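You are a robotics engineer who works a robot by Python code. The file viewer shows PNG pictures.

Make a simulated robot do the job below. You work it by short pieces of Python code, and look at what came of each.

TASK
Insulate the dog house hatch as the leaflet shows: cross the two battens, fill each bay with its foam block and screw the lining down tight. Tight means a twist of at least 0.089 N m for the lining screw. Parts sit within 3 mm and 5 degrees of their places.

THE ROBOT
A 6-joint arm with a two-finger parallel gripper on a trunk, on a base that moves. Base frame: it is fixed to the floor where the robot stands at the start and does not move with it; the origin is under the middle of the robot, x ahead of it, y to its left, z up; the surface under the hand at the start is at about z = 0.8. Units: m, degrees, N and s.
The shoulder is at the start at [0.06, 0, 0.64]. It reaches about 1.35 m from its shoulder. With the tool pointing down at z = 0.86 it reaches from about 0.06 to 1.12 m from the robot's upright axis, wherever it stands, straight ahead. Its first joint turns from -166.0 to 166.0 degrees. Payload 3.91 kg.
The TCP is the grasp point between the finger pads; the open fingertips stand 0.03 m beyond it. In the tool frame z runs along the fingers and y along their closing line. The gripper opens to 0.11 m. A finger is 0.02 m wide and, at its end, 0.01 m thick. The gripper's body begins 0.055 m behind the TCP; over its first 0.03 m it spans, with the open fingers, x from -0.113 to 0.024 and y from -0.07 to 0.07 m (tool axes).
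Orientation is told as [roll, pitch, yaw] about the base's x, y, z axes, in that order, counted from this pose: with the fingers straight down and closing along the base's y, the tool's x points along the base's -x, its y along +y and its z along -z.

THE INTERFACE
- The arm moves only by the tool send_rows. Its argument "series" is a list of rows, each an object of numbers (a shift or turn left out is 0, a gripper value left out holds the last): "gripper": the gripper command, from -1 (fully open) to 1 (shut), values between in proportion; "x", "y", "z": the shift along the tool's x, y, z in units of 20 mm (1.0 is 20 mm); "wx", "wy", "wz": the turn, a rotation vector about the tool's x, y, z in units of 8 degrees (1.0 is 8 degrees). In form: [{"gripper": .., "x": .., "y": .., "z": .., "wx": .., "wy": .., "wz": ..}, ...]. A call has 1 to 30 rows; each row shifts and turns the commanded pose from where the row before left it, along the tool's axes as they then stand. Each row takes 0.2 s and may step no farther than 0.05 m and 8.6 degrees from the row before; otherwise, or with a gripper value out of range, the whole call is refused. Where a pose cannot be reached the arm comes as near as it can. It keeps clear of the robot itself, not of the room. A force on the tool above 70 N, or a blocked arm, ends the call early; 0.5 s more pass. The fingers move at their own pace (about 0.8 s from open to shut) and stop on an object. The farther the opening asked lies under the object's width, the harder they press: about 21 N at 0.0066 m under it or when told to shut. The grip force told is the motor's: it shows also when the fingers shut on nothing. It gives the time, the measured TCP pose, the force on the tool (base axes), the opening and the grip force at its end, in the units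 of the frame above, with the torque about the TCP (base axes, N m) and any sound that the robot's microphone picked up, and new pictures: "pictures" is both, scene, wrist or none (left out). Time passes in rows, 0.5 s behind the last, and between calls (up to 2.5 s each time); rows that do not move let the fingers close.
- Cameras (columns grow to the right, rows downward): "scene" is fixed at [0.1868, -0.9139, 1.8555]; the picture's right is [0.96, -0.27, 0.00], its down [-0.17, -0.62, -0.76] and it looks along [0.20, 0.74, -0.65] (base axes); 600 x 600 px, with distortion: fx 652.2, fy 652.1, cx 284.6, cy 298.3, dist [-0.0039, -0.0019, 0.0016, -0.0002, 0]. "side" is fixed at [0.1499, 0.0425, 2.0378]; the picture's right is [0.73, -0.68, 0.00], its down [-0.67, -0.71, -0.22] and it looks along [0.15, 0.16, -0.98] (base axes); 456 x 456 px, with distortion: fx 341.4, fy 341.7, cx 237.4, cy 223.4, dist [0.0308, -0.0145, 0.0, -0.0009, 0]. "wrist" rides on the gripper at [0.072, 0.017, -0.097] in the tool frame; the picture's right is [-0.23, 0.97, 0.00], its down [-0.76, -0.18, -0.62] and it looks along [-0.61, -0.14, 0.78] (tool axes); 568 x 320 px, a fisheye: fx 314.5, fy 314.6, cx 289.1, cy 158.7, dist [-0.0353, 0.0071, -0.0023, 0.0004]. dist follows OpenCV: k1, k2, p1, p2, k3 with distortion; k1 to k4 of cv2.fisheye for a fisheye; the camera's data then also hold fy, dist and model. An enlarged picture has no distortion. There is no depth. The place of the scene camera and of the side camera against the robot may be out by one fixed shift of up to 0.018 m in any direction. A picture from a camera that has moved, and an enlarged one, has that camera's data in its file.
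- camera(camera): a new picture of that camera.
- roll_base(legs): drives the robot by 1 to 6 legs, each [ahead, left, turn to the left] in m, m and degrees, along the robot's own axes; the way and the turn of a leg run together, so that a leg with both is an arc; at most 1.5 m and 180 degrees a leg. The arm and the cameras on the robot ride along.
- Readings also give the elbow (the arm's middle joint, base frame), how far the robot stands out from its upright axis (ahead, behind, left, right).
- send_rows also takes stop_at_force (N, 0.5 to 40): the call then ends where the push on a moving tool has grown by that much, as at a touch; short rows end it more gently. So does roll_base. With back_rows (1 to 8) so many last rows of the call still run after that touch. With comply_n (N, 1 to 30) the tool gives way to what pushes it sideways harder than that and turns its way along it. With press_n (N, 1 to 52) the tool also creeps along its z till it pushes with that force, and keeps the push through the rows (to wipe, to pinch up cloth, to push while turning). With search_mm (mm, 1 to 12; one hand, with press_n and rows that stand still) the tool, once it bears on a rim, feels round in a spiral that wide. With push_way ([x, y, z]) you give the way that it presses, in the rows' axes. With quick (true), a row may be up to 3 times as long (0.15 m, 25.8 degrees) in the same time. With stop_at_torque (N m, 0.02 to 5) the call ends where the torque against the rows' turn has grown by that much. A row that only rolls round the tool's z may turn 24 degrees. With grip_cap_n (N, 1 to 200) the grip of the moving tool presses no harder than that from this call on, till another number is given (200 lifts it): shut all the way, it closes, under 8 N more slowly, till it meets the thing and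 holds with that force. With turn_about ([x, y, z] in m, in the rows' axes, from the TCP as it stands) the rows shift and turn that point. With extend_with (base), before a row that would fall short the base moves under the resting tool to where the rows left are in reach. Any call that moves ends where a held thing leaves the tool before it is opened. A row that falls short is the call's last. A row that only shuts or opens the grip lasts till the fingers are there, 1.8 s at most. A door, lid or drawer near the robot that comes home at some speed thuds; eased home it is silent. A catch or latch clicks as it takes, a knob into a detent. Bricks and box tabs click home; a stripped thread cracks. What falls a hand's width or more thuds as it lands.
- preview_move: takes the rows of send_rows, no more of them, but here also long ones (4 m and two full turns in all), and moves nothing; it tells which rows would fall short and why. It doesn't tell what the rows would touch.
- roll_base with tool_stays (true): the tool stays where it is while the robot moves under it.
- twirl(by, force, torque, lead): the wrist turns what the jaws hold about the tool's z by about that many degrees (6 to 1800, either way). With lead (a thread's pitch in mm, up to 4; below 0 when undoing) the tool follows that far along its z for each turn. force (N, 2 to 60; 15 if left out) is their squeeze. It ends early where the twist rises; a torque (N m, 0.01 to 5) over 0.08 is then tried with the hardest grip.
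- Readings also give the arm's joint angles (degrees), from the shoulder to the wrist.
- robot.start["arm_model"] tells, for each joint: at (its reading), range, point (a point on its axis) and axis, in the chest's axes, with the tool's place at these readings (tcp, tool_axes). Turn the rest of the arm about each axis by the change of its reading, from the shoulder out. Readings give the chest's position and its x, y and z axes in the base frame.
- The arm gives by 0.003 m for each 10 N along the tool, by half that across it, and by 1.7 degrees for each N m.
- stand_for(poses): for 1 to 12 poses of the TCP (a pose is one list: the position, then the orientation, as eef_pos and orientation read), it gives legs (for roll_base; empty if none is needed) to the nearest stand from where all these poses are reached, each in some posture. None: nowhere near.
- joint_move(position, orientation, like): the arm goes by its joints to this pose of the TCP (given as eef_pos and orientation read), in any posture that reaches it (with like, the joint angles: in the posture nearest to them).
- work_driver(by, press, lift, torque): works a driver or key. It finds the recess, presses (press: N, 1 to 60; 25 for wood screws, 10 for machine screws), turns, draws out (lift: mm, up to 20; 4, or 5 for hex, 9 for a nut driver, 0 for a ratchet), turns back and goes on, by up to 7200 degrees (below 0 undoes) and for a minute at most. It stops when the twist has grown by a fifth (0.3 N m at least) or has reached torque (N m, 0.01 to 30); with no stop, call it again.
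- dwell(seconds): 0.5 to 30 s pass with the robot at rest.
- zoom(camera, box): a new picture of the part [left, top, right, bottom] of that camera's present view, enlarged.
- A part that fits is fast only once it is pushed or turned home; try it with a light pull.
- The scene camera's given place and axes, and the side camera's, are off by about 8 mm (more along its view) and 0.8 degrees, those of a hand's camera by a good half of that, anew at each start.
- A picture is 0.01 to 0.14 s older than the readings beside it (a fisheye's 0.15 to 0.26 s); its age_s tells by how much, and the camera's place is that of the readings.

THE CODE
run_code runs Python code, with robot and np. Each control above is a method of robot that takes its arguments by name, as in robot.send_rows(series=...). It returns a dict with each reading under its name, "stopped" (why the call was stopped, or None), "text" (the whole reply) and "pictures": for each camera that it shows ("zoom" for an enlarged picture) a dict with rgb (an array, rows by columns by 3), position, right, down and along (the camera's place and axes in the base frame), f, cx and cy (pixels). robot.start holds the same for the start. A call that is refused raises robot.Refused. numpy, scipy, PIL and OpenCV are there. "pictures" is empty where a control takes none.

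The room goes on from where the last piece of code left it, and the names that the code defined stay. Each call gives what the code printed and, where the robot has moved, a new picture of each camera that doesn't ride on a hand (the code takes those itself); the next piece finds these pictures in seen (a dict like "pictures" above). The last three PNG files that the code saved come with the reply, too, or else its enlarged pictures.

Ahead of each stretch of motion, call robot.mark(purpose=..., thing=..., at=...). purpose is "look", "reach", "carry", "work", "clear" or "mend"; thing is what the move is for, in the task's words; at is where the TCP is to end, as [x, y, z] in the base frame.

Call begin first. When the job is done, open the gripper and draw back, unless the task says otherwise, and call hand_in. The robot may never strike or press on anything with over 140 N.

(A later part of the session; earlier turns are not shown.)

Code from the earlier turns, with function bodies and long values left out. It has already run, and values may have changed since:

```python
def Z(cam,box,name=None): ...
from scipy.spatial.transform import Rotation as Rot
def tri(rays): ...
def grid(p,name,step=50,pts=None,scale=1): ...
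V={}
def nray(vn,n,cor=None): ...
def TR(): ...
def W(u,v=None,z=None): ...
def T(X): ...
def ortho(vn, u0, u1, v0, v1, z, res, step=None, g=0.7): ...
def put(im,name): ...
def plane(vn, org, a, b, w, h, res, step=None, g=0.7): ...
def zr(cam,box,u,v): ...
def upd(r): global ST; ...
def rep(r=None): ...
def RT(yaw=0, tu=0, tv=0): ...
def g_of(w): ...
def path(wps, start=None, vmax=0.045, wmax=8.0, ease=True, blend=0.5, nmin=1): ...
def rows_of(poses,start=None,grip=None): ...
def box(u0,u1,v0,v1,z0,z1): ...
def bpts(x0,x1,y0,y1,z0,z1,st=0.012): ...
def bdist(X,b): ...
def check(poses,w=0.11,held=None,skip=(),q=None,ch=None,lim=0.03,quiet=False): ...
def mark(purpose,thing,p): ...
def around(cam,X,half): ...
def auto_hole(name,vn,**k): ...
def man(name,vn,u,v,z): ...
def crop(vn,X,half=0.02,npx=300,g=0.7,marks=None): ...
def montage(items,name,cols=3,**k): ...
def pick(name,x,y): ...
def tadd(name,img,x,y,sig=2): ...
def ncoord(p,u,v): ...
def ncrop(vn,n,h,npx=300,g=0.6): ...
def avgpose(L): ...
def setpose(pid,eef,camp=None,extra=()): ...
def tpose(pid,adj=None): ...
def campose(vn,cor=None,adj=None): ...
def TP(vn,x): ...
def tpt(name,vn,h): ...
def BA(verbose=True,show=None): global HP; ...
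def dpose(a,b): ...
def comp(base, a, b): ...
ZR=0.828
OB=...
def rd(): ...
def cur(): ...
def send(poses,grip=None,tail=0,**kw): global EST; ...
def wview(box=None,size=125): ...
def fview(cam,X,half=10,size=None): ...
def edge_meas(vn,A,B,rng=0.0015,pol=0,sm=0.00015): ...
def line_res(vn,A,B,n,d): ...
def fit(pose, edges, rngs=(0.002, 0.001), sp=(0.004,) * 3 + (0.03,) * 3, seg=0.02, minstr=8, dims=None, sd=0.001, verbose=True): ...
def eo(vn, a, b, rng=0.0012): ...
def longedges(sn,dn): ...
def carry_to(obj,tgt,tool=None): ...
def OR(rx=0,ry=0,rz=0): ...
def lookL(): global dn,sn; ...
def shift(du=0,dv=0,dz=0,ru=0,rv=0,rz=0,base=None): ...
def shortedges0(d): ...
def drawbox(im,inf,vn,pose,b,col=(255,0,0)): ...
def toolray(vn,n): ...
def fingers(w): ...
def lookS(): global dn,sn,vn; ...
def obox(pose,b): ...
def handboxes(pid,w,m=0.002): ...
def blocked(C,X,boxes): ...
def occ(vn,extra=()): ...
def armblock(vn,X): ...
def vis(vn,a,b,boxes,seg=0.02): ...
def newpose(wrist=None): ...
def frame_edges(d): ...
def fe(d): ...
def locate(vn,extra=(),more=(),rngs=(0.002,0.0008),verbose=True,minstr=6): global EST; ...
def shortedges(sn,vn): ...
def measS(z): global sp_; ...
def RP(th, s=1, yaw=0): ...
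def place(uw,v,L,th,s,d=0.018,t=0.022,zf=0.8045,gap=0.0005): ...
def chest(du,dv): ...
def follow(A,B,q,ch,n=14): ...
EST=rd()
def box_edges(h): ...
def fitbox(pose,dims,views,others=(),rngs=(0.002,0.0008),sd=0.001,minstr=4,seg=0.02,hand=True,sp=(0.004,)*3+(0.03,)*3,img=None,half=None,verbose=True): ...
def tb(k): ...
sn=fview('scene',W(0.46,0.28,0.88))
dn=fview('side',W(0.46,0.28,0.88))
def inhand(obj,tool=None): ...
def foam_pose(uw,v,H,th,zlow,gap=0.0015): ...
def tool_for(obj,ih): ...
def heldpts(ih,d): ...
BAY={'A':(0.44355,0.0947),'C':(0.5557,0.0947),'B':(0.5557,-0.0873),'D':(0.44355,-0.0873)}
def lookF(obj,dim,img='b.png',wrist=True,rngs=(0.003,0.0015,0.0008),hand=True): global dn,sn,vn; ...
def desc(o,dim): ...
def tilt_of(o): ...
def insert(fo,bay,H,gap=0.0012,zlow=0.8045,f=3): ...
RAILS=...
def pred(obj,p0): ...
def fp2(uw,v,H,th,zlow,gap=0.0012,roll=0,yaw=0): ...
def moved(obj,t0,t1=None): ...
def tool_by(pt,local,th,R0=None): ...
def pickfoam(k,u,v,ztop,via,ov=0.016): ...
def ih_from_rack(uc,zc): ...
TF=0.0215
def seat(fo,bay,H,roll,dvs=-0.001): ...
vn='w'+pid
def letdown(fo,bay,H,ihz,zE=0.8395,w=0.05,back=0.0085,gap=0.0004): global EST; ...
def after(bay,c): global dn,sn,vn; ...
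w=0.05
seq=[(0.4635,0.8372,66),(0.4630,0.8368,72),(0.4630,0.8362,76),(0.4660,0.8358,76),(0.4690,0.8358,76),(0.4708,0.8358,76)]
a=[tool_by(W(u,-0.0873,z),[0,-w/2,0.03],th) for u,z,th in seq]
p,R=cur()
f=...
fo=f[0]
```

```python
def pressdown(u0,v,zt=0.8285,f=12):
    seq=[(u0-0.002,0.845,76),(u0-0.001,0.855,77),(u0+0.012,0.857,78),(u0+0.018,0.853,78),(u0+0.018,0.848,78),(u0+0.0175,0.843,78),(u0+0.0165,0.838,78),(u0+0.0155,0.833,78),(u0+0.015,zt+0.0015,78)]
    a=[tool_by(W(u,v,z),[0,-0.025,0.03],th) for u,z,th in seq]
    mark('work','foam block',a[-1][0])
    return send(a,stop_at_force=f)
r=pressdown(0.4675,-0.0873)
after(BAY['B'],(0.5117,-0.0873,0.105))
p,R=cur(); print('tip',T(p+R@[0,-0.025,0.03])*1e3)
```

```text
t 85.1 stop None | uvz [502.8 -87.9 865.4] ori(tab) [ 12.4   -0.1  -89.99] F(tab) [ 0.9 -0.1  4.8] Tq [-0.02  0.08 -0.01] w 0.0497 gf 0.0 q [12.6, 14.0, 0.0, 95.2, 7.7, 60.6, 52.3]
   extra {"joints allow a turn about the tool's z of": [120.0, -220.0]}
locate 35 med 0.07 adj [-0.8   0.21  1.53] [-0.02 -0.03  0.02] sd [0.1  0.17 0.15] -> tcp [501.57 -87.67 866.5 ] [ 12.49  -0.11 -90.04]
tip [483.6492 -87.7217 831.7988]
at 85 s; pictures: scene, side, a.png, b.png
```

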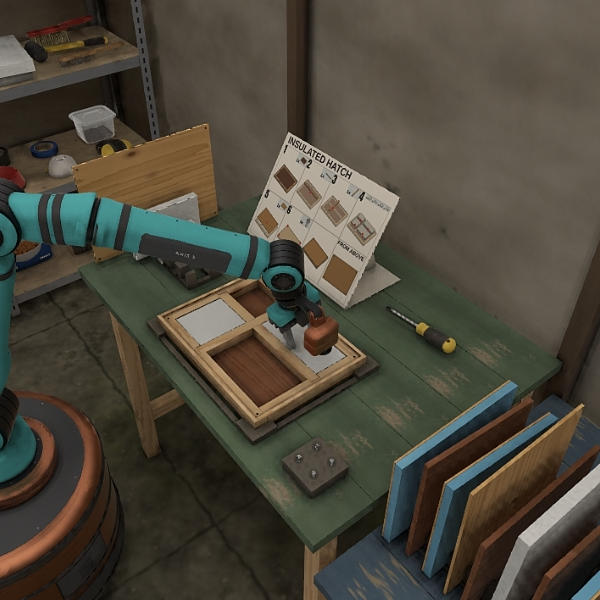

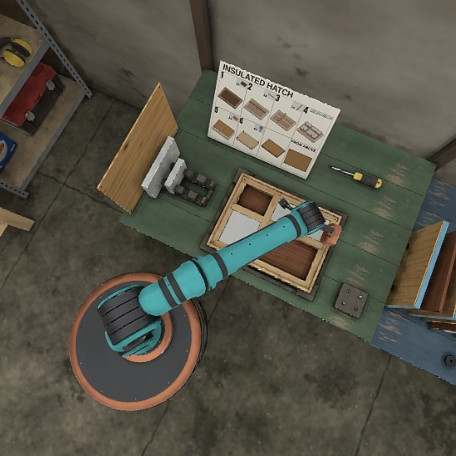

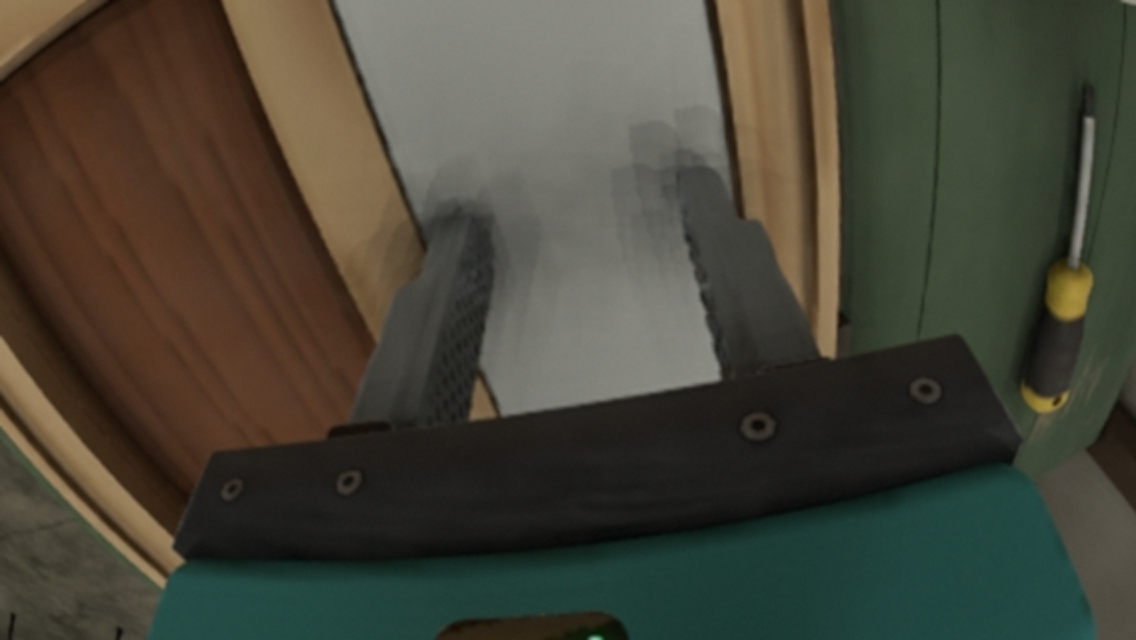

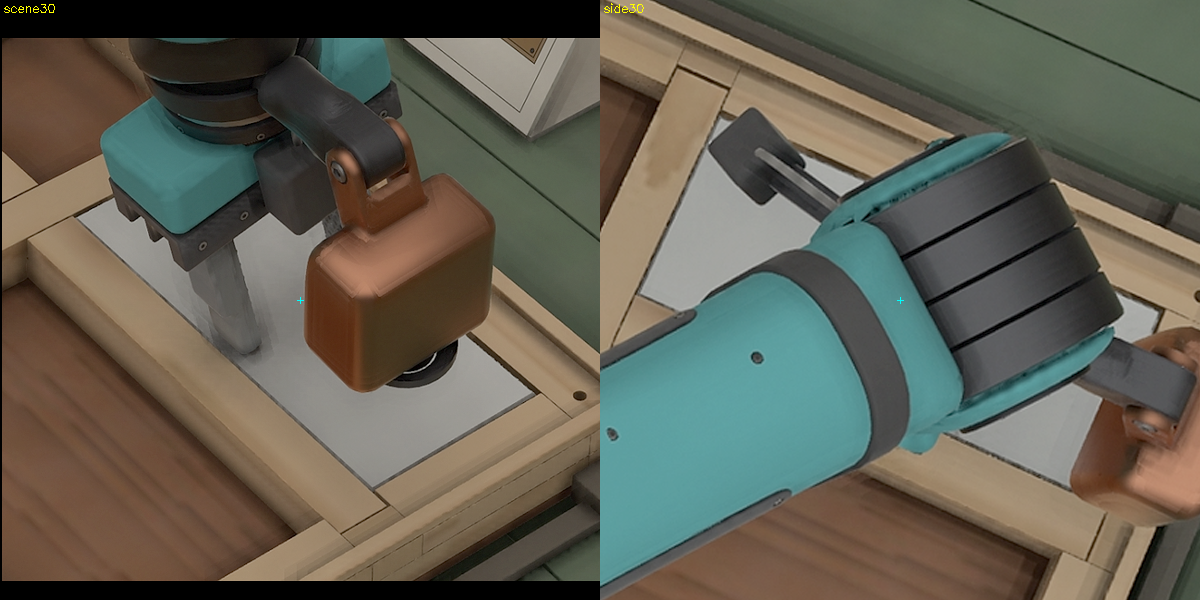

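```python
def pickfoam(u,v,ztop,via,ov=0.016,w=0.038):
    g=(W(u,v,ztop+0.03-ov),RT(0))
    a=path(via+[(W(u,v,ztop+0.10),RT(0)),g],vmax=0.04,blend=0.45)
    check(a,w=w,lim=0.02)
    mark('reach','foam block',g[0]); return a
a=pickfoam(0.4607,0.388,0.8945,[shift(0,0,0.05),(W(0.465,0.29,0.995),RT(-15,0,-2))])
```

```text
17 rows; q end [-28.   2.   0. 105.  -0.  73.   7.] min [-28.   0.   0.  92.  -0.  62.   7.] max [ 12.  14.   0. 105.   7.  81.  53.] maxstep 5.0
  near: {'fing-D': (12, 15), 'orange-D': (9, 16), 'fing-C': (6, 15)}
at 85 s; pictures: none, as the robot has not moved
```

```python
r=send(a,grip=[None]*3+[g_of(0.038)]*(len(a)-3))
r=upd(robot.send_rows(series=[{'gripper':1.0}],grip_cap_n=12)); rep(r)
vn=wview([40,0,450,220],125); grid(V[vn]['tiles'][-1],'a.png',scale=2)
print(T(cur()[0])*1e3)
DC=[0.1113,0.0218,0.0855]
IH=ih_from_rack(0.4607,0.8517); IH[0][2]+=0.0005; print(IH[0])
OB.pop('C')
fh=fp2(BAY['C'][0],BAY['C'][1]+0.002,0.0855,42,0.8335,0.003,roll=2.8); hv=tool_for(fh,IH)
a=path([shift(0,-0.002,0.09),(W(0.462,0.30,1.0),RT(-12,0,-3)),(hv[0]+W(-0.005,0.025,0.045),RP(48,1,8)),hv],blend=[0.35,0.5,0.5]); check(a,w=0.023,held=heldpts(IH,DC),lim=0.025)
```

```text
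t 89.5 stop None | uvz [459.  389.3 906. ] ori(tab) [0.2  0.3  0.11] F(tab) [ 0.1 -0.7  0.7] Tq [-0.02  0.01  0.  ] w 0.0382 gf 0.1 q [-28.3, 1.8, 0.0, 105.8, 0.0, 72.7, 6.4]
   extra {"joints allow a turn about the tool's z of": [160.0, -170.0]}
t 90.9 stop None | uvz [460.4 388.3 904.8] ori(tab) [ 0.5   0.3  -0.09] F(tab) [ 0.2  3.  -0.2] Tq [ 0.11 -0.05  0.01] w 0.0224 gf 12.3 q [-28.1, 1.8, 0.0, 105.8, 0.4, 72.5, 6.1]
   extra {'mean force': [-0.03, 0.87, 0.2], "joints allow a turn about the tool's z of": [160.0, -170.0]}
[460.651  387.9632 904.2339]
[-0.0002  0.      0.052 ]
17 rows; q end [  5.  -4.   0. 120.  48.  29.  29.] min [-28.  -5.   0.  98.   0.  29.   6.] max [  5.   2.   0. 120.  48.  81.  35.] maxstep 7.0
  near: {'orange-D': (23, 0), 'fing-D': (20, 0), 'held-rack': (-18, 0), 'held-frame': (3, 16), 'held-jig': (20, 16)}
at 91 s; pictures: scene, side, a.png
```

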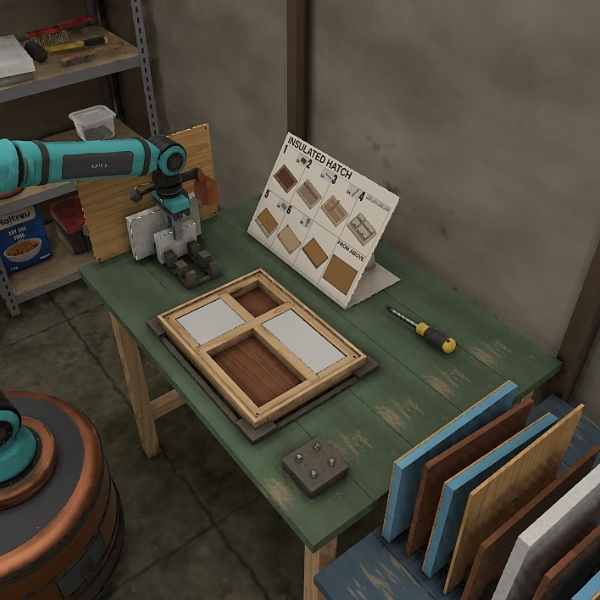

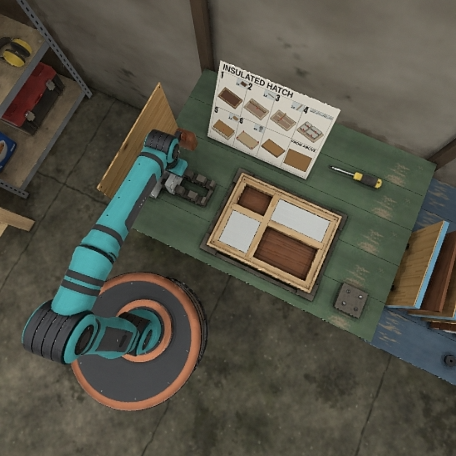

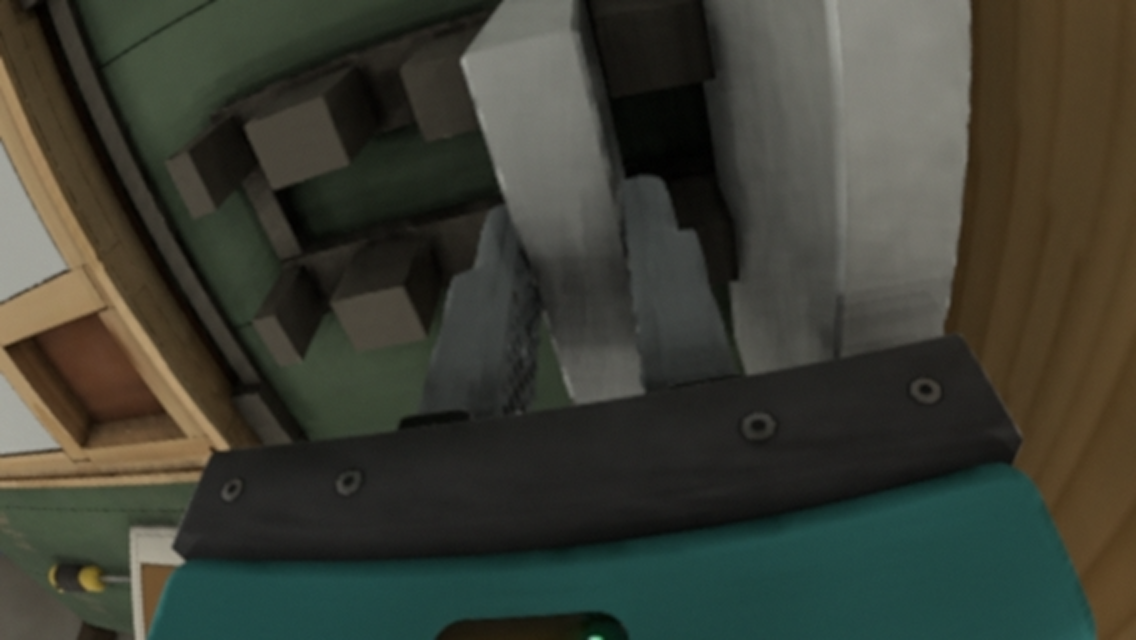

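```python
a=path([shift(0,0.001,0.09),(W(0.462,0.30,1.0),RT(-12,0,-3)),(hv[0]+W(-0.005,0.025,0.045),RP(48,1,8)),hv],blend=[0.3,0.5,0.5])
mark('carry','foam block',tool_for(fp2(*BAY['C'],0.0855,42,0.805),IH)[0])
r=send(a)
fo=lookF(moved(fh,hv),DC,wrist=False)
print(inhand(fo)[0]*1e3)
```

```text
t 94.8 stop None | uvz [477.4  94.7 908.1] ori(tab) [ 48.1    2.5  -89.69] F(tab) [ 0.1 -0.6  0.3] Tq [ 0.03 -0.01  0.01] w 0.0224 gf 11.7 q [4.9, -4.3, 0.0, 119.3, 47.6, 29.4, 28.9]
   extra {"joints allow a turn about the tool's z of": [140.0, -200.0]}
box 23 / 23 med 0.05 pos [513.8   92.72 874.78] rot [ 47.94   2.2  -89.79] dims [111.3  22.4  85.5] sd [0.19 0.18 0.35] [0.27 0.17 0.15]
   far bottom [array([538. , 149.8, 840.2]), array([538.4,  38.6, 835.9])]
   far top [array([552.6, 149.3, 856.4]), array([553. ,  38. , 852.1])]
   near bottom [array([474.6, 147.4, 897.4]), array([475. ,  36.2, 893.2])]
   near top [array([489.2, 146.8, 913.6]), array([489.6,  35.6, 909.4])]
[-3.5976 -0.4232 49.2301]
at 95 s; pictures: scene, side, b.png
```

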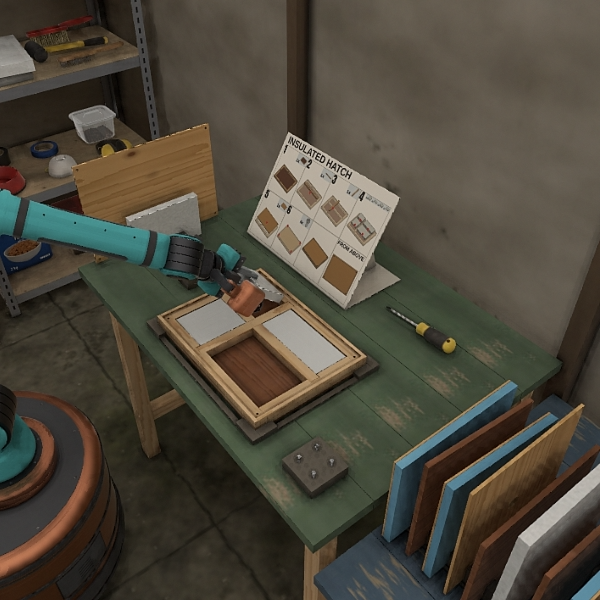

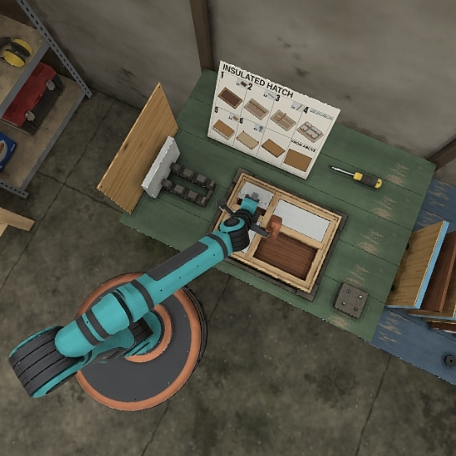

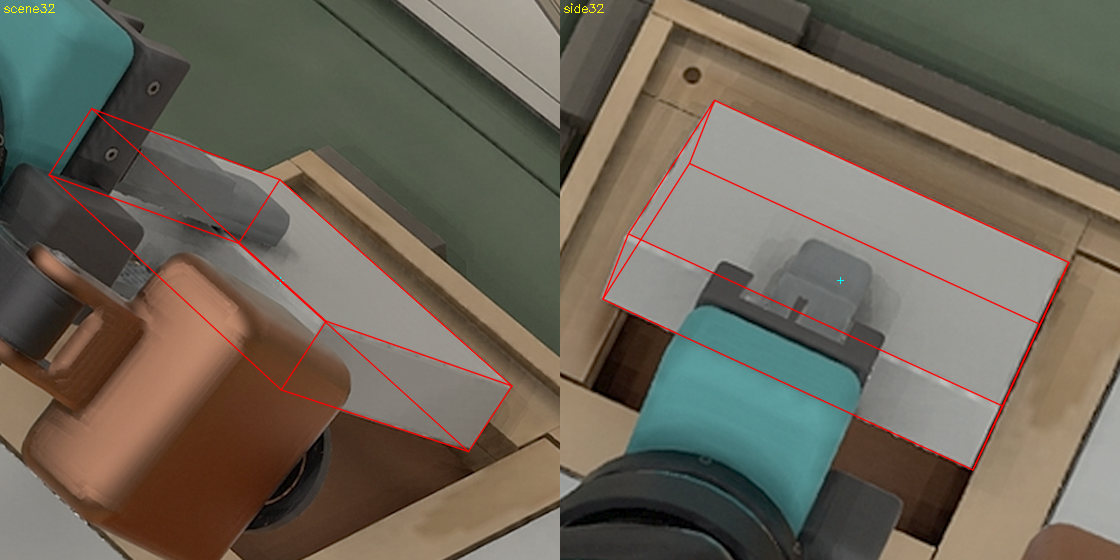

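```python
def seat(fo,bay,H,roll,dvs=-0.001,pre=True):
    th=tilt_of(fo); c=T(fo[0]+fo[1]@[0,-TF/2,-H/2]); v=bay[1]
    seq=([(v+0.002,(c[2]+0.831)/2,roll),(v+0.002,0.831,roll)] if pre else [])+[(v+0.0015,0.829,roll),(v+dvs,0.8285,roll),(v+dvs,0.828,roll),(v+dvs,0.826,roll*0.7),(v+dvs*0.7,0.8225,roll*0.3),(v+dvs*0.3,0.818,0),(v,0.813,0),(v,0.8085,0),(v,0.806,0)]
    return [carry_to(fo,fp2(bay[0],vv,H,th,z,0.002,ro)) for vv,z,ro in seq]
a=seat(fo,(0.5557,0.0948),0.0855,2.8)
t0=cur(); r=send(a,stop_at_force=5)
def lookIn(obj,dim):
    global sn,dn
    newpose(); hh=np.array(dim)/2; cs=np.array([[x,y,z] for x in (-1,1) for y in (-1,1) for z in (-1,1)])*hh@obj[1].T+obj[0]
    sn=fview('scene',cs,6); dn=fview('side',cs,6)
    f=fitbox(obj,dim,[sn,dn],RAILS,rngs=(0.002,0.0008),sd=0.0003,sp=(0.003,)*3+(0.004,0.02,0.01),img='b.png'); desc(f[0],f[1]); print(inhand(f[0])[0]*1e3); return f[0]
fo=lookIn(moved(fo,t0),DC)
```

```text
t 97.4 stop None | uvz [476.7  97.3 876.8] ori(tab) [ 48.1    0.6  -90.19] F(tab) [-0.2 -0.2  0. ] Tq [0.   0.01 0.02] w 0.0224 gf 12.0 q [4.2, -3.5, 0.0, 122.0, 50.9, 25.1, 24.2]
   extra {"joints allow a turn about the tool's z of": [150.0, -190.0]}
box 18 / 19 med 0.05 pos [512.48  93.91 843.14] rot [ 48.23   0.23 -90.38] dims [111.4  21.9  85.5] sd [0.22 0.22 0.56] [0.22 0.37 0.16]
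   far bottom [array([537.4, 149.6, 806.7]), array([536.7,  38.2, 806.3])]
   far top [array([552. , 149.4, 823. ]), array([551.3,  38.1, 822.6])]
   near bottom [array([473.7, 149.8, 863.7]), array([472.9,  38.4, 863.2])]
   near top [array([488.2, 149.6, 880. ]), array([487.5,  38.2, 879.6])]
[-3.6632 -1.0941 49.1214]
at 97 s; pictures: scene, side, b.png
```

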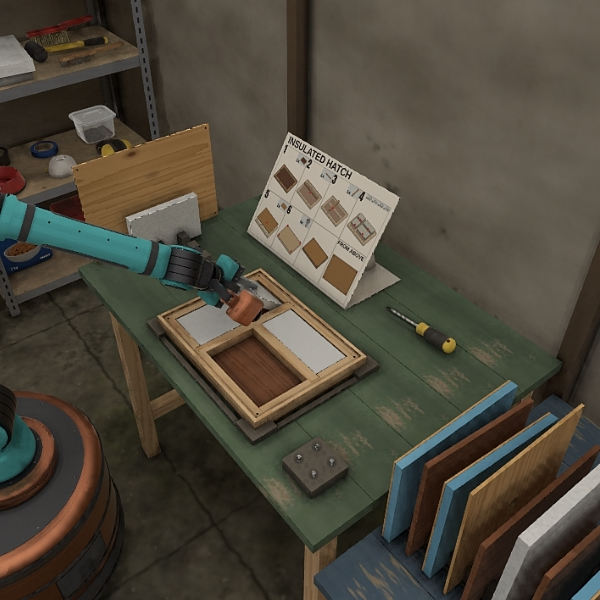

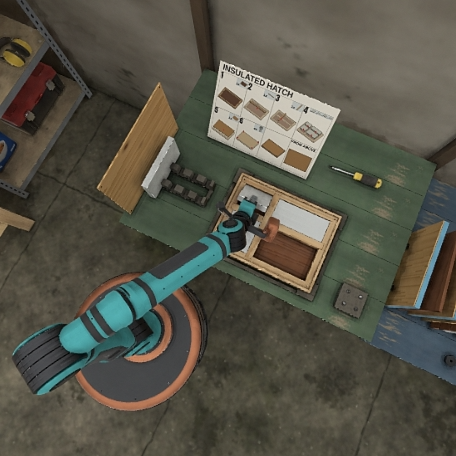

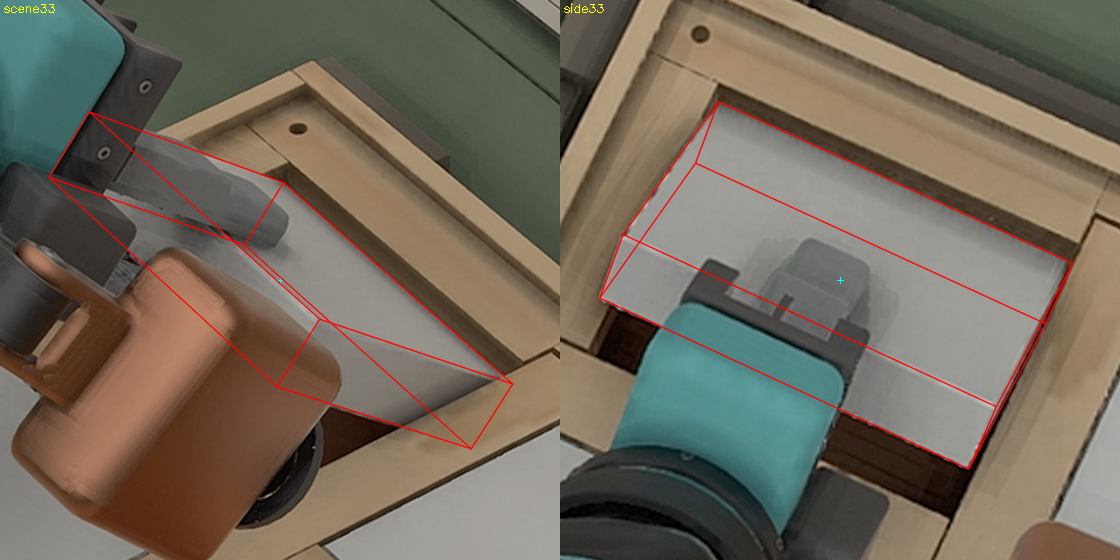

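```python
def letdown2(fo,bay,H,ihz,rim,w=0.056):
    Rt=cur()[1]; th0=tilt_of(fo); tt=np.degrees(np.arcsin(-Rt[2,2])); z0=ihz-H/2; v=T(cur()[0])[1]
    def E(phi,gap): a=np.radians(phi); return W(bay[0]-gap-TF*np.sin(a)-H*np.cos(a),v,0.8043+H*np.sin(a))
    pe=np.degrees(np.arcsin((0.839-0.8043)/H)); a=[]; gr=[]
    a.append((cur()[0]+Rt[:,1]*0.003,Rt)); gr.append(g_of(0.03))
    a.append((cur()[0]+Rt[:,1]*0.008,Rt)); gr.append(g_of(0.04))
    for t,s,zz,ww,gp in ((0.12,0.2,0,0.05,0.002),(0.3,0.42,0.05,w,0.0015),(0.5,0.64,0.2,w,0.0012),(0.7,0.85,0.5,w,0.001),(0.88,1,0.8,w,0.001),(1,1,1,w,0.001)):
        a.append(tool_by(E(th0+(pe-th0)*t,gp),[0,-ww/2,z0+(0.027-z0)*zz],tt+(76-tt)*s)); gr.append(g_of(ww))
    for du in (-0.004,-0.004,0.0,0.003):
        a.append(tool_by(W(rim+du,v,0.836),[0,-w/2,0.03],76)); gr.append(g_of(w))
    for (p,R),g_ in zip(a,gr): w_=(1-g_)*0.055; print(np.round(T(p+R@[0,-w_/2,0.03])*1e3,1),np.round(T(p+R@[0,-w_/2-0.0085,0.03])*1e3,1))
    return a,gr
a,gr=letdown2(fo,BAY['C'],0.0855,0.0492,0.46735)
check(a,w=0.056,lim=0.01,skip=['frame'])
mark('work','foam block',a[-1][0])
r=send(a,grip=gr)
after(BAY['C'],(0.5117,0.0947,0.06))
```

```text
[491.   97.6 847.8] [485.3  97.7 841.5]
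[491.   97.6 847.8] [485.3  97.7 841.5]
[489.7  97.3 841.1] [483.3  97.3 835.5]
[485.2  97.3 836.3] [478.1  97.3 831.6]
[479.6  97.3 833.3] [472.   97.3 829.5]
[474.   97.3 833.6] [465.9  97.3 830.8]
[470.2  97.3 835. ] [461.9  97.3 832.9]
[468.6  97.3 836.1] [460.3  97.3 834. ]
[463.4  97.3 836. ] [455.1  97.3 833.9]
[463.4  97.3 836. ] [455.1  97.3 833.9]
[467.4  97.3 836. ] [459.1  97.3 833.9]
[470.4  97.3 836. ] [462.1  97.3 833.9]
12 rows; q end [ -1.   5.   0. 107.   6.  56.  66.] min [ -1.  -3.   0. 107.   6.  25.  25.] max [  4.   5.   0. 122.  50.  56.  66.] maxstep 16.0
  near: {}
t 100.2 stop None | uvz [489.8  95.7 871.9] ori(tab) [ 13.8   -0.7  -89.59] F(tab) [-4.   0.3  0.9] Tq [0.02 0.19 0.02] w 0.0572 gf 2.3 q [-0.8, 4.5, 0.0, 106.9, 5.4, 55.6, 65.9]
   extra {"joints allow a turn about the tool's z of": [100.0, -230.0]}
locate 46 med 0.05 adj [-1.48 -0.04  0.71] [-0.12 -0.37 -0.  ] sd [0.14 0.1  0.1 ] -> tcp [488.67  96.56 872.67] [ 14.26  -0.69 -89.68]
at 100 s; pictures: scene, side, a.png, b.png
```

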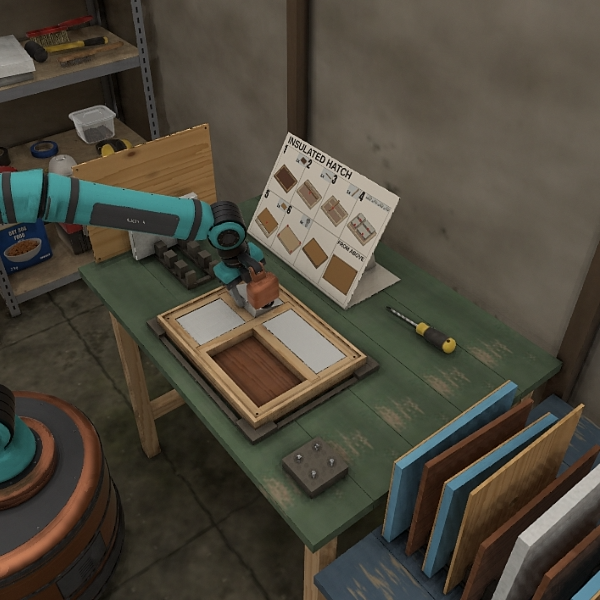

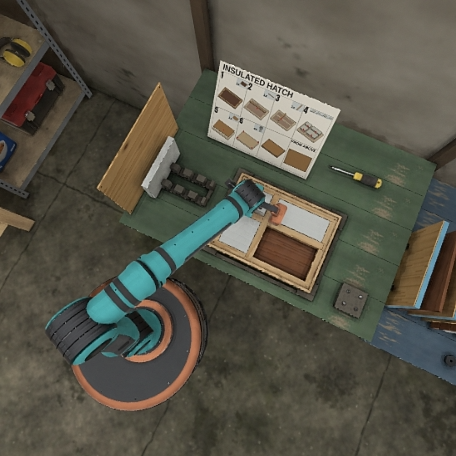

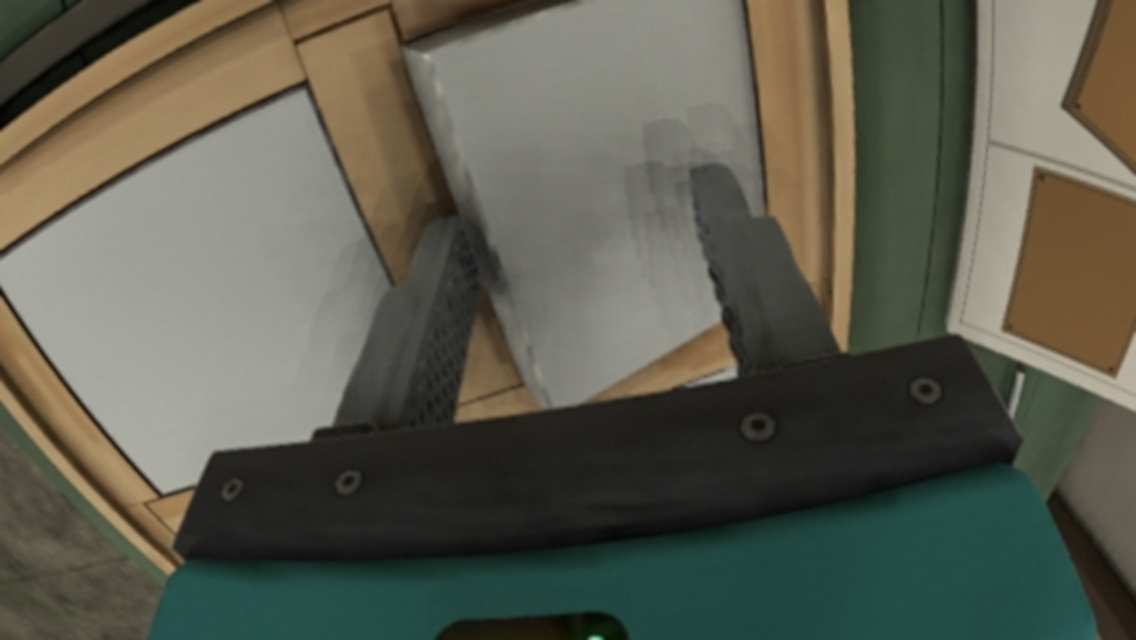

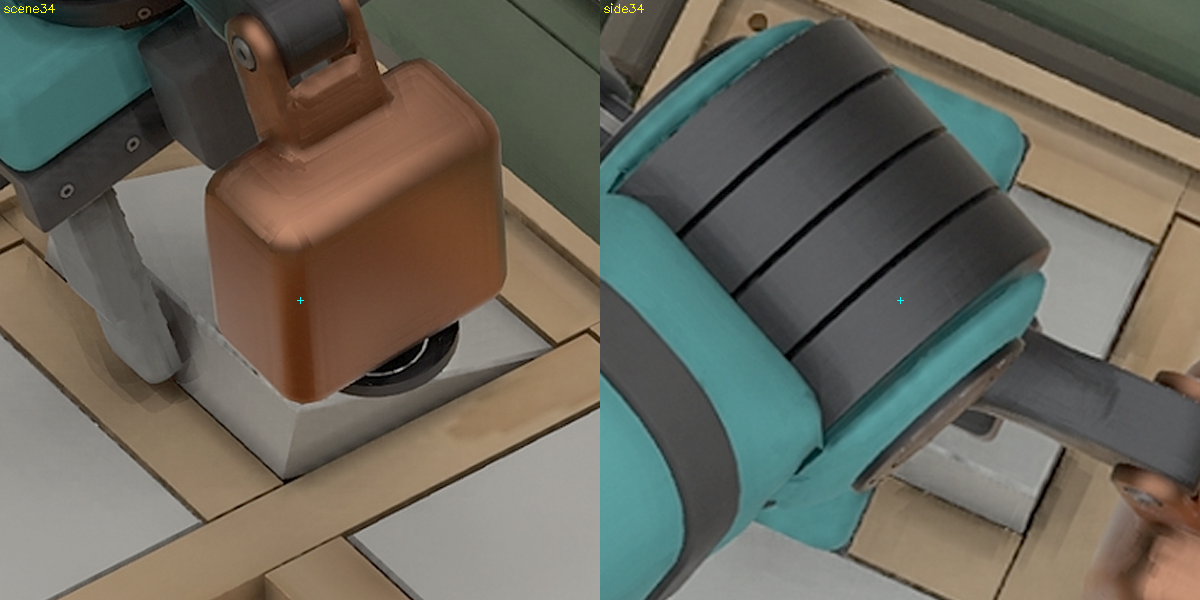

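```python
def pressdown(u0,v,w=0.056,zt=0.830,f=12):
    global EST
    EST=rd()
    seq=[(u0-0.002,0.838,76),(u0-0.002,0.853,77),(u0+0.011,0.858,78),(u0+0.018,0.854,78),(u0+0.018,0.849,78),(u0+0.0175,0.844,78),(u0+0.0165,0.839,78),(u0+0.0155,0.834,78),(u0+0.015,zt,78)]
    a=[tool_by(W(u,v,z),[0,-w/2,0.03],th) for u,z,th in seq]
    mark('work','foam block',a[-1][0])
    return send(a,stop_at_force=f)
r=pressdown(0.4675,0.095)
after(BAY['C'],(0.5117,0.0947,0.06))
# lining and last foam
def lin_edges(d):
    return None
put(np.hstack([plane(k,[0.66,0.4905,1.11],[-1,0,0],[0,0,-1],0.41,0.33,0.0007,0.05) for k in ('scene0','side1')]),'c.png')
```

```text
t 103.2 stop None | uvz [505.6  95.4 865.4] ori(tab) [ 12.5    0.3  -90.19] F(tab) [1.8 0.2 5.4] Tq [-0.05  0.09  0.01] w 0.0559 gf 0.0 q [-1.1, 6.4, 0.0, 105.0, 5.3, 57.2, 67.2]
   extra {"joints allow a turn about the tool's z of": [100.0, -240.0]}
locate 24 med 0.09 adj [ 1.86  0.21 -0.05] [ 0.02 -0.04  0.02] sd [0.24 0.17 0.23] -> tcp [507.26  95.43 865.56] [ 12.51   0.29 -90.26]
at 103 s; pictures: scene, side, a.png, b.png, c.png
```

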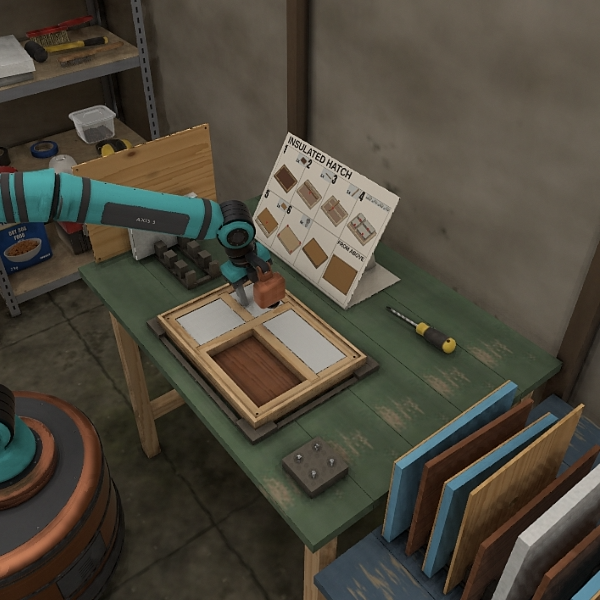

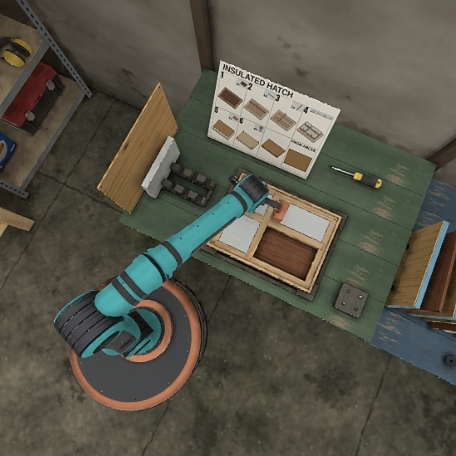

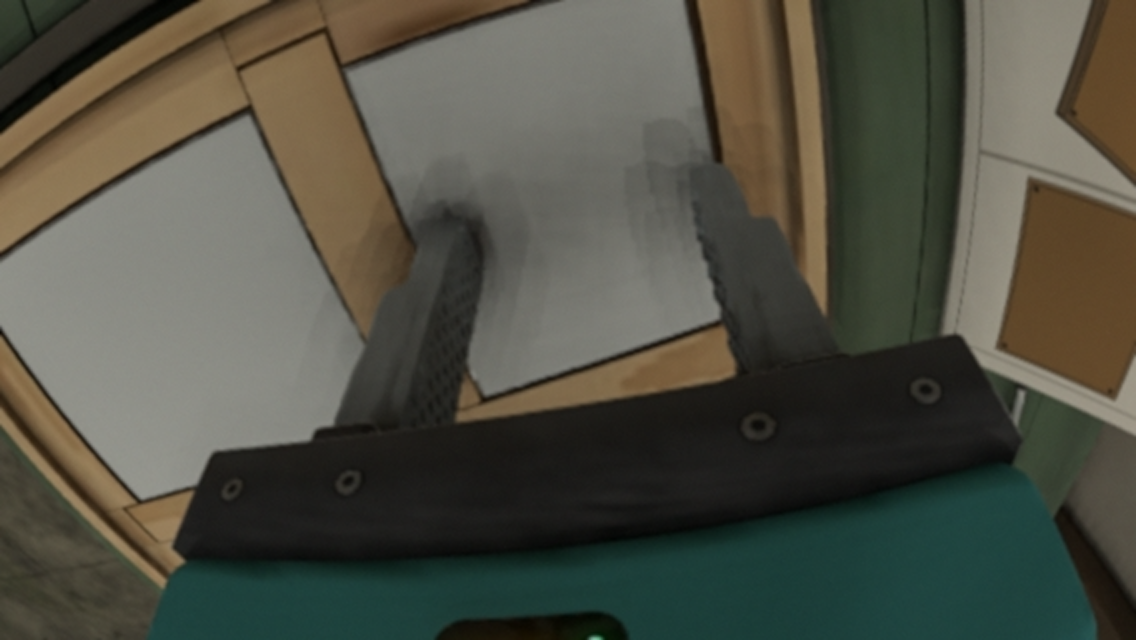

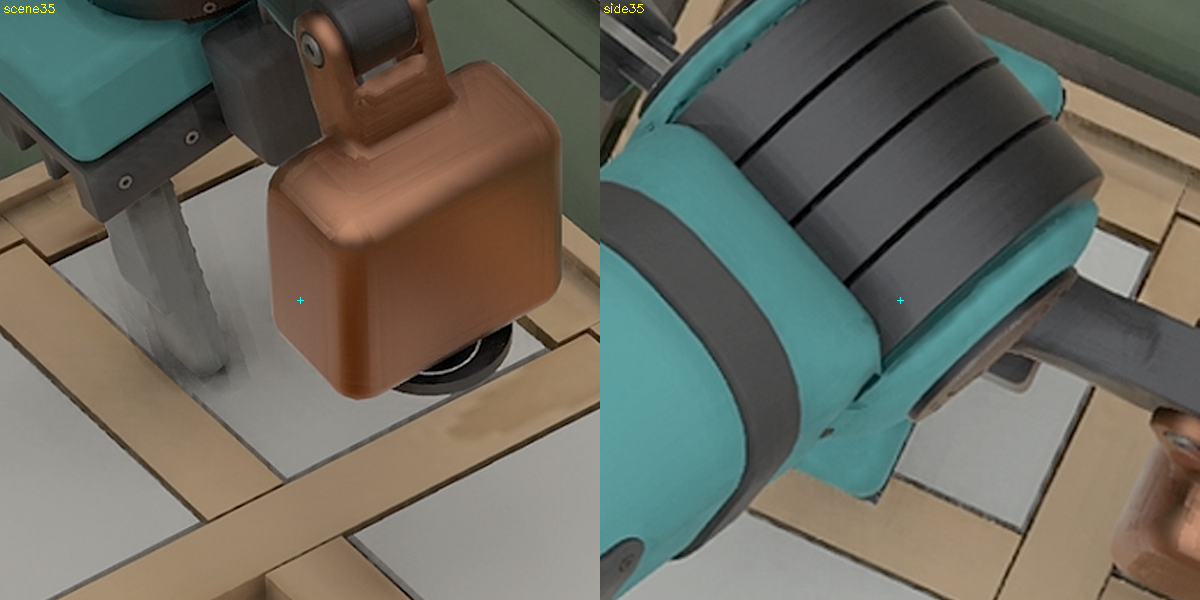

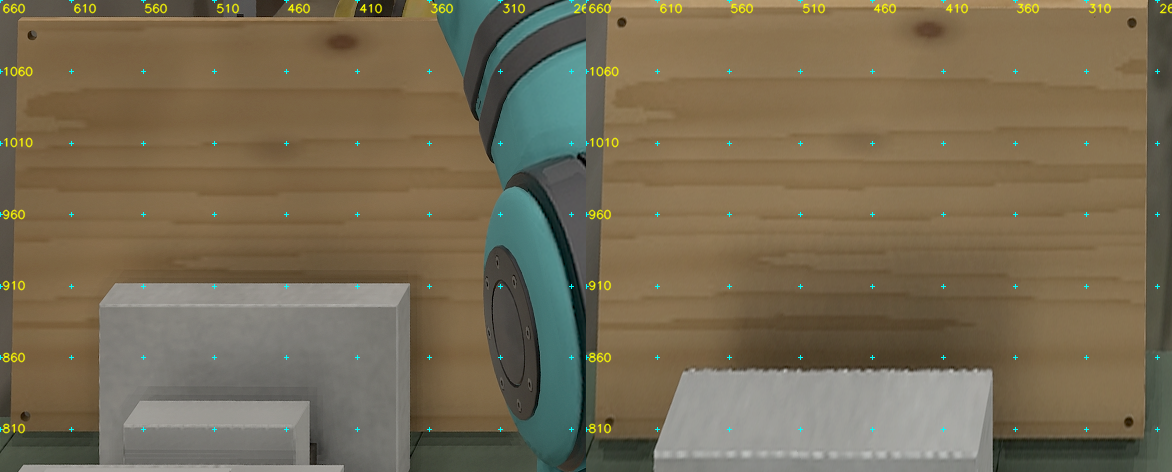

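```python
cs=[W(0.27,0.49,0.81),W(0.655,0.49,0.81),W(0.27,0.5,1.095),W(0.655,0.5,1.095)]
sn=fview('scene',cs,4); dn=fview('side',cs,4)
LP0=(W(0.4605,0.4945,0.9505),OR(-1.9,0,0)); 
def holes_of(pose,face=-1,t=0.005): return [pose[0]+pose[1]@np.array([x*0.181,face*t/2,z*0.131]) for x in (1,-1) for z in (1,-1)]
montage([(k,X) for k in ('scene0','scene1',sn,dn) for X in holes_of(LP0)],'a.png',cols=4,half=0.02,npx=250)
```

```text
at 103 s; pictures: a.png
```

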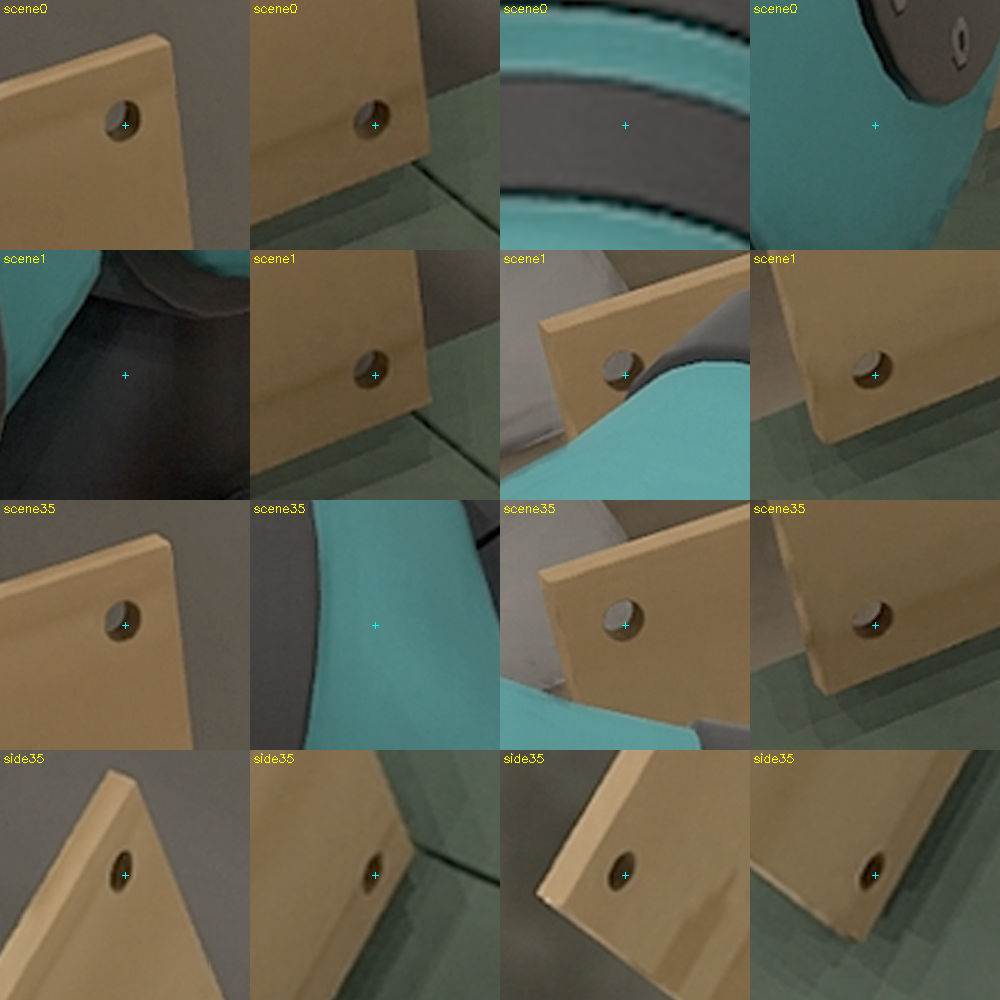

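```python
for nm,(a_,b_) in {'FT':((122,120),(121,871)),'FB':((371,119),(373,872)),'NT':((622,620),(621,872)),'NB':((872,620),(872,873))}.items():
    rs=[]
    for xy in (a_,b_):
        k,n,s=pick('a.png',*xy); rs.append(nray(k,n))
    X,e=tri(rs); print(nm,np.round(T(X)*1e3,1),np.round(np.array(e)*1e3,2))
LF=fitbox((W(0.4605,0.4947,0.9515),OR(-1.9,0,0)),[0.382,0.004,0.282],[sn,dn],[tb('D'),tb('rack')],rngs=(0.0015,0.0008),sd=0.0008,seg=0.04,img='b.png')
```

```text
FT [ 641.4  496.9 1082.2] [0.07 0.07]
FB [641.1 487.7 821. ] [0.19 0.19]
NT [ 279.5  496.8 1082.2] [0.1 0.1]
NB [279.4 487.9 820.6] [0.1 0.1]
code26:4: RuntimeWarning: invalid value encountered in divide
  t=(n1-n0); L=np.linalg.norm(t); t/=L; nn=np.array([-t[1],t[0]])
box 58 / 58 med 0.03 pos [460.43 494.91 951.18] rot [-1.94 -0.01  0.  ] dims [382.5   4.8 282.1] sd [0.14 0.11 0.13] [0.04 0.03 0.03]
at 103 s; pictures: b.png
```

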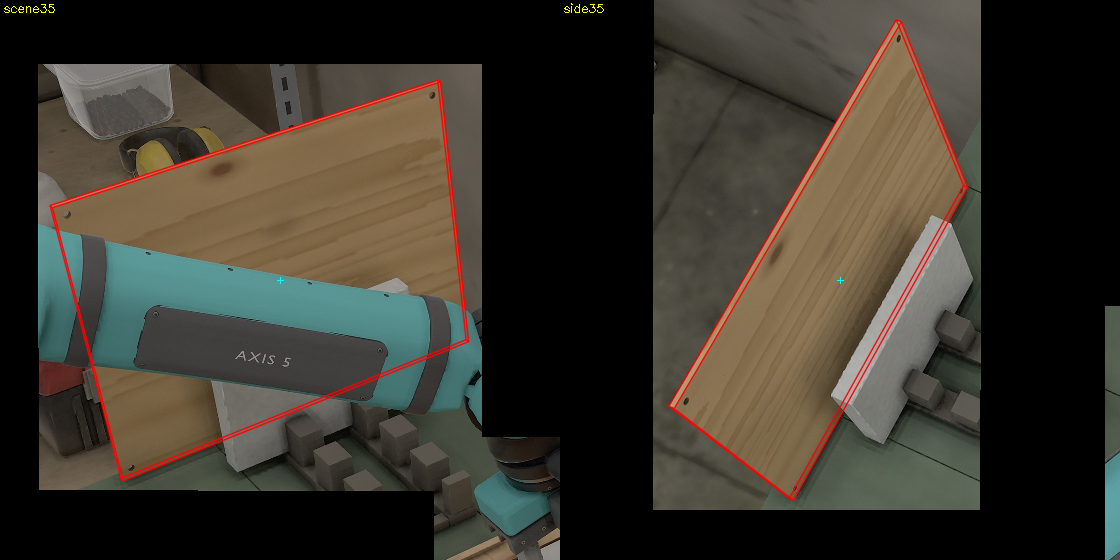

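```python
OB['lining']=(np.array([0.4604,0.4949,0.9512]),Rot.from_euler('x',-1.94,degrees=True).as_matrix(),np.array([0.1913,0.0025,0.141]))
EST=rd()
Rg=RT(0,8,0); gD=(W(0.4603,0.4444,0.927)-Rg@np.array([0,0,0.022]),Rg)
hv=(gD[0]-Rg[:,2]*0.032,Rg)
a=path([shift(0,0,0.05),(W(0.465,0.31,0.99),RT(-12,6,-2)),(W(0.4603,0.40,0.992),Rg),hv],vmax=0.04); q=check(a,w=0.04,lim=0.025)
check(path([gD],start=hv,vmax=0.01),w=0.04,q=q,lim=0.025)
```

```text
16 rows; q end [-30.   1.   0.  99.   8.  79.   7.] min [-30.   0.   0.  98.   5.  59.   4.] max [ -1.   6.   0. 104.   8.  80.  67.] maxstep 6.0
  near: {'fing-frame': (21, 0), 'body-lining': (12, 15), 'fing-D': (16, 15), 'fing-lining': (22, 15)}
5 rows; q end [-31.   2.   0. 102.   8.  76.   7.] min [-31.   1.   0.  99.   8.  76.   7.] max [-30.   2.   0. 102.   8.  78.   7.] maxstep 1.0
  near: {'body-lining': (6, 4), 'orange-lining': (20, 4), 'fing-D': (7, 4), 'fing-lining': (17, 4)}
at 103 s; pictures: none, as the robot has not moved
```

```python
mark('reach','foam block',gD[0])
r=send(a,grip=[None]*3+[g_of(0.04)]*(len(a)-3))
vn=wview([100,0,500,220],125); grid(V[vn]['tiles'][-1],'a.png',scale=2)
put(ortho(vn,0.40,0.60,0.38,0.52,0.935,0.0003,0.02),'b.png')
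print(T(cur()[0])*1e3,T(hv[0])*1e3)
dn=fview('side',W(0.46,0.47,1.03)); montage([(dn,W(0.46,0.47,1.03))],'c.png',cols=1,half=0.09,npx=600)
```

```text
t 106.9 stop None | uvz [460.5 436.7 980.9] ori(tab) [7.9  0.4  0.21] F(tab) [ 0.5 -0.6 -0.4] Tq [ 0.   -0.02  0.01] w 0.0398 gf 0.0 q [-30.2, 1.1, 0.0, 98.7, 7.9, 79.6, 6.9]
   extra {"joints allow a turn about the tool's z of": [160.0, -180.0]}
[460.3807 436.7612 981.1245] [460.3    436.8847 980.4745]
at 107 s; pictures: scene, side, a.png, b.png, c.png
```

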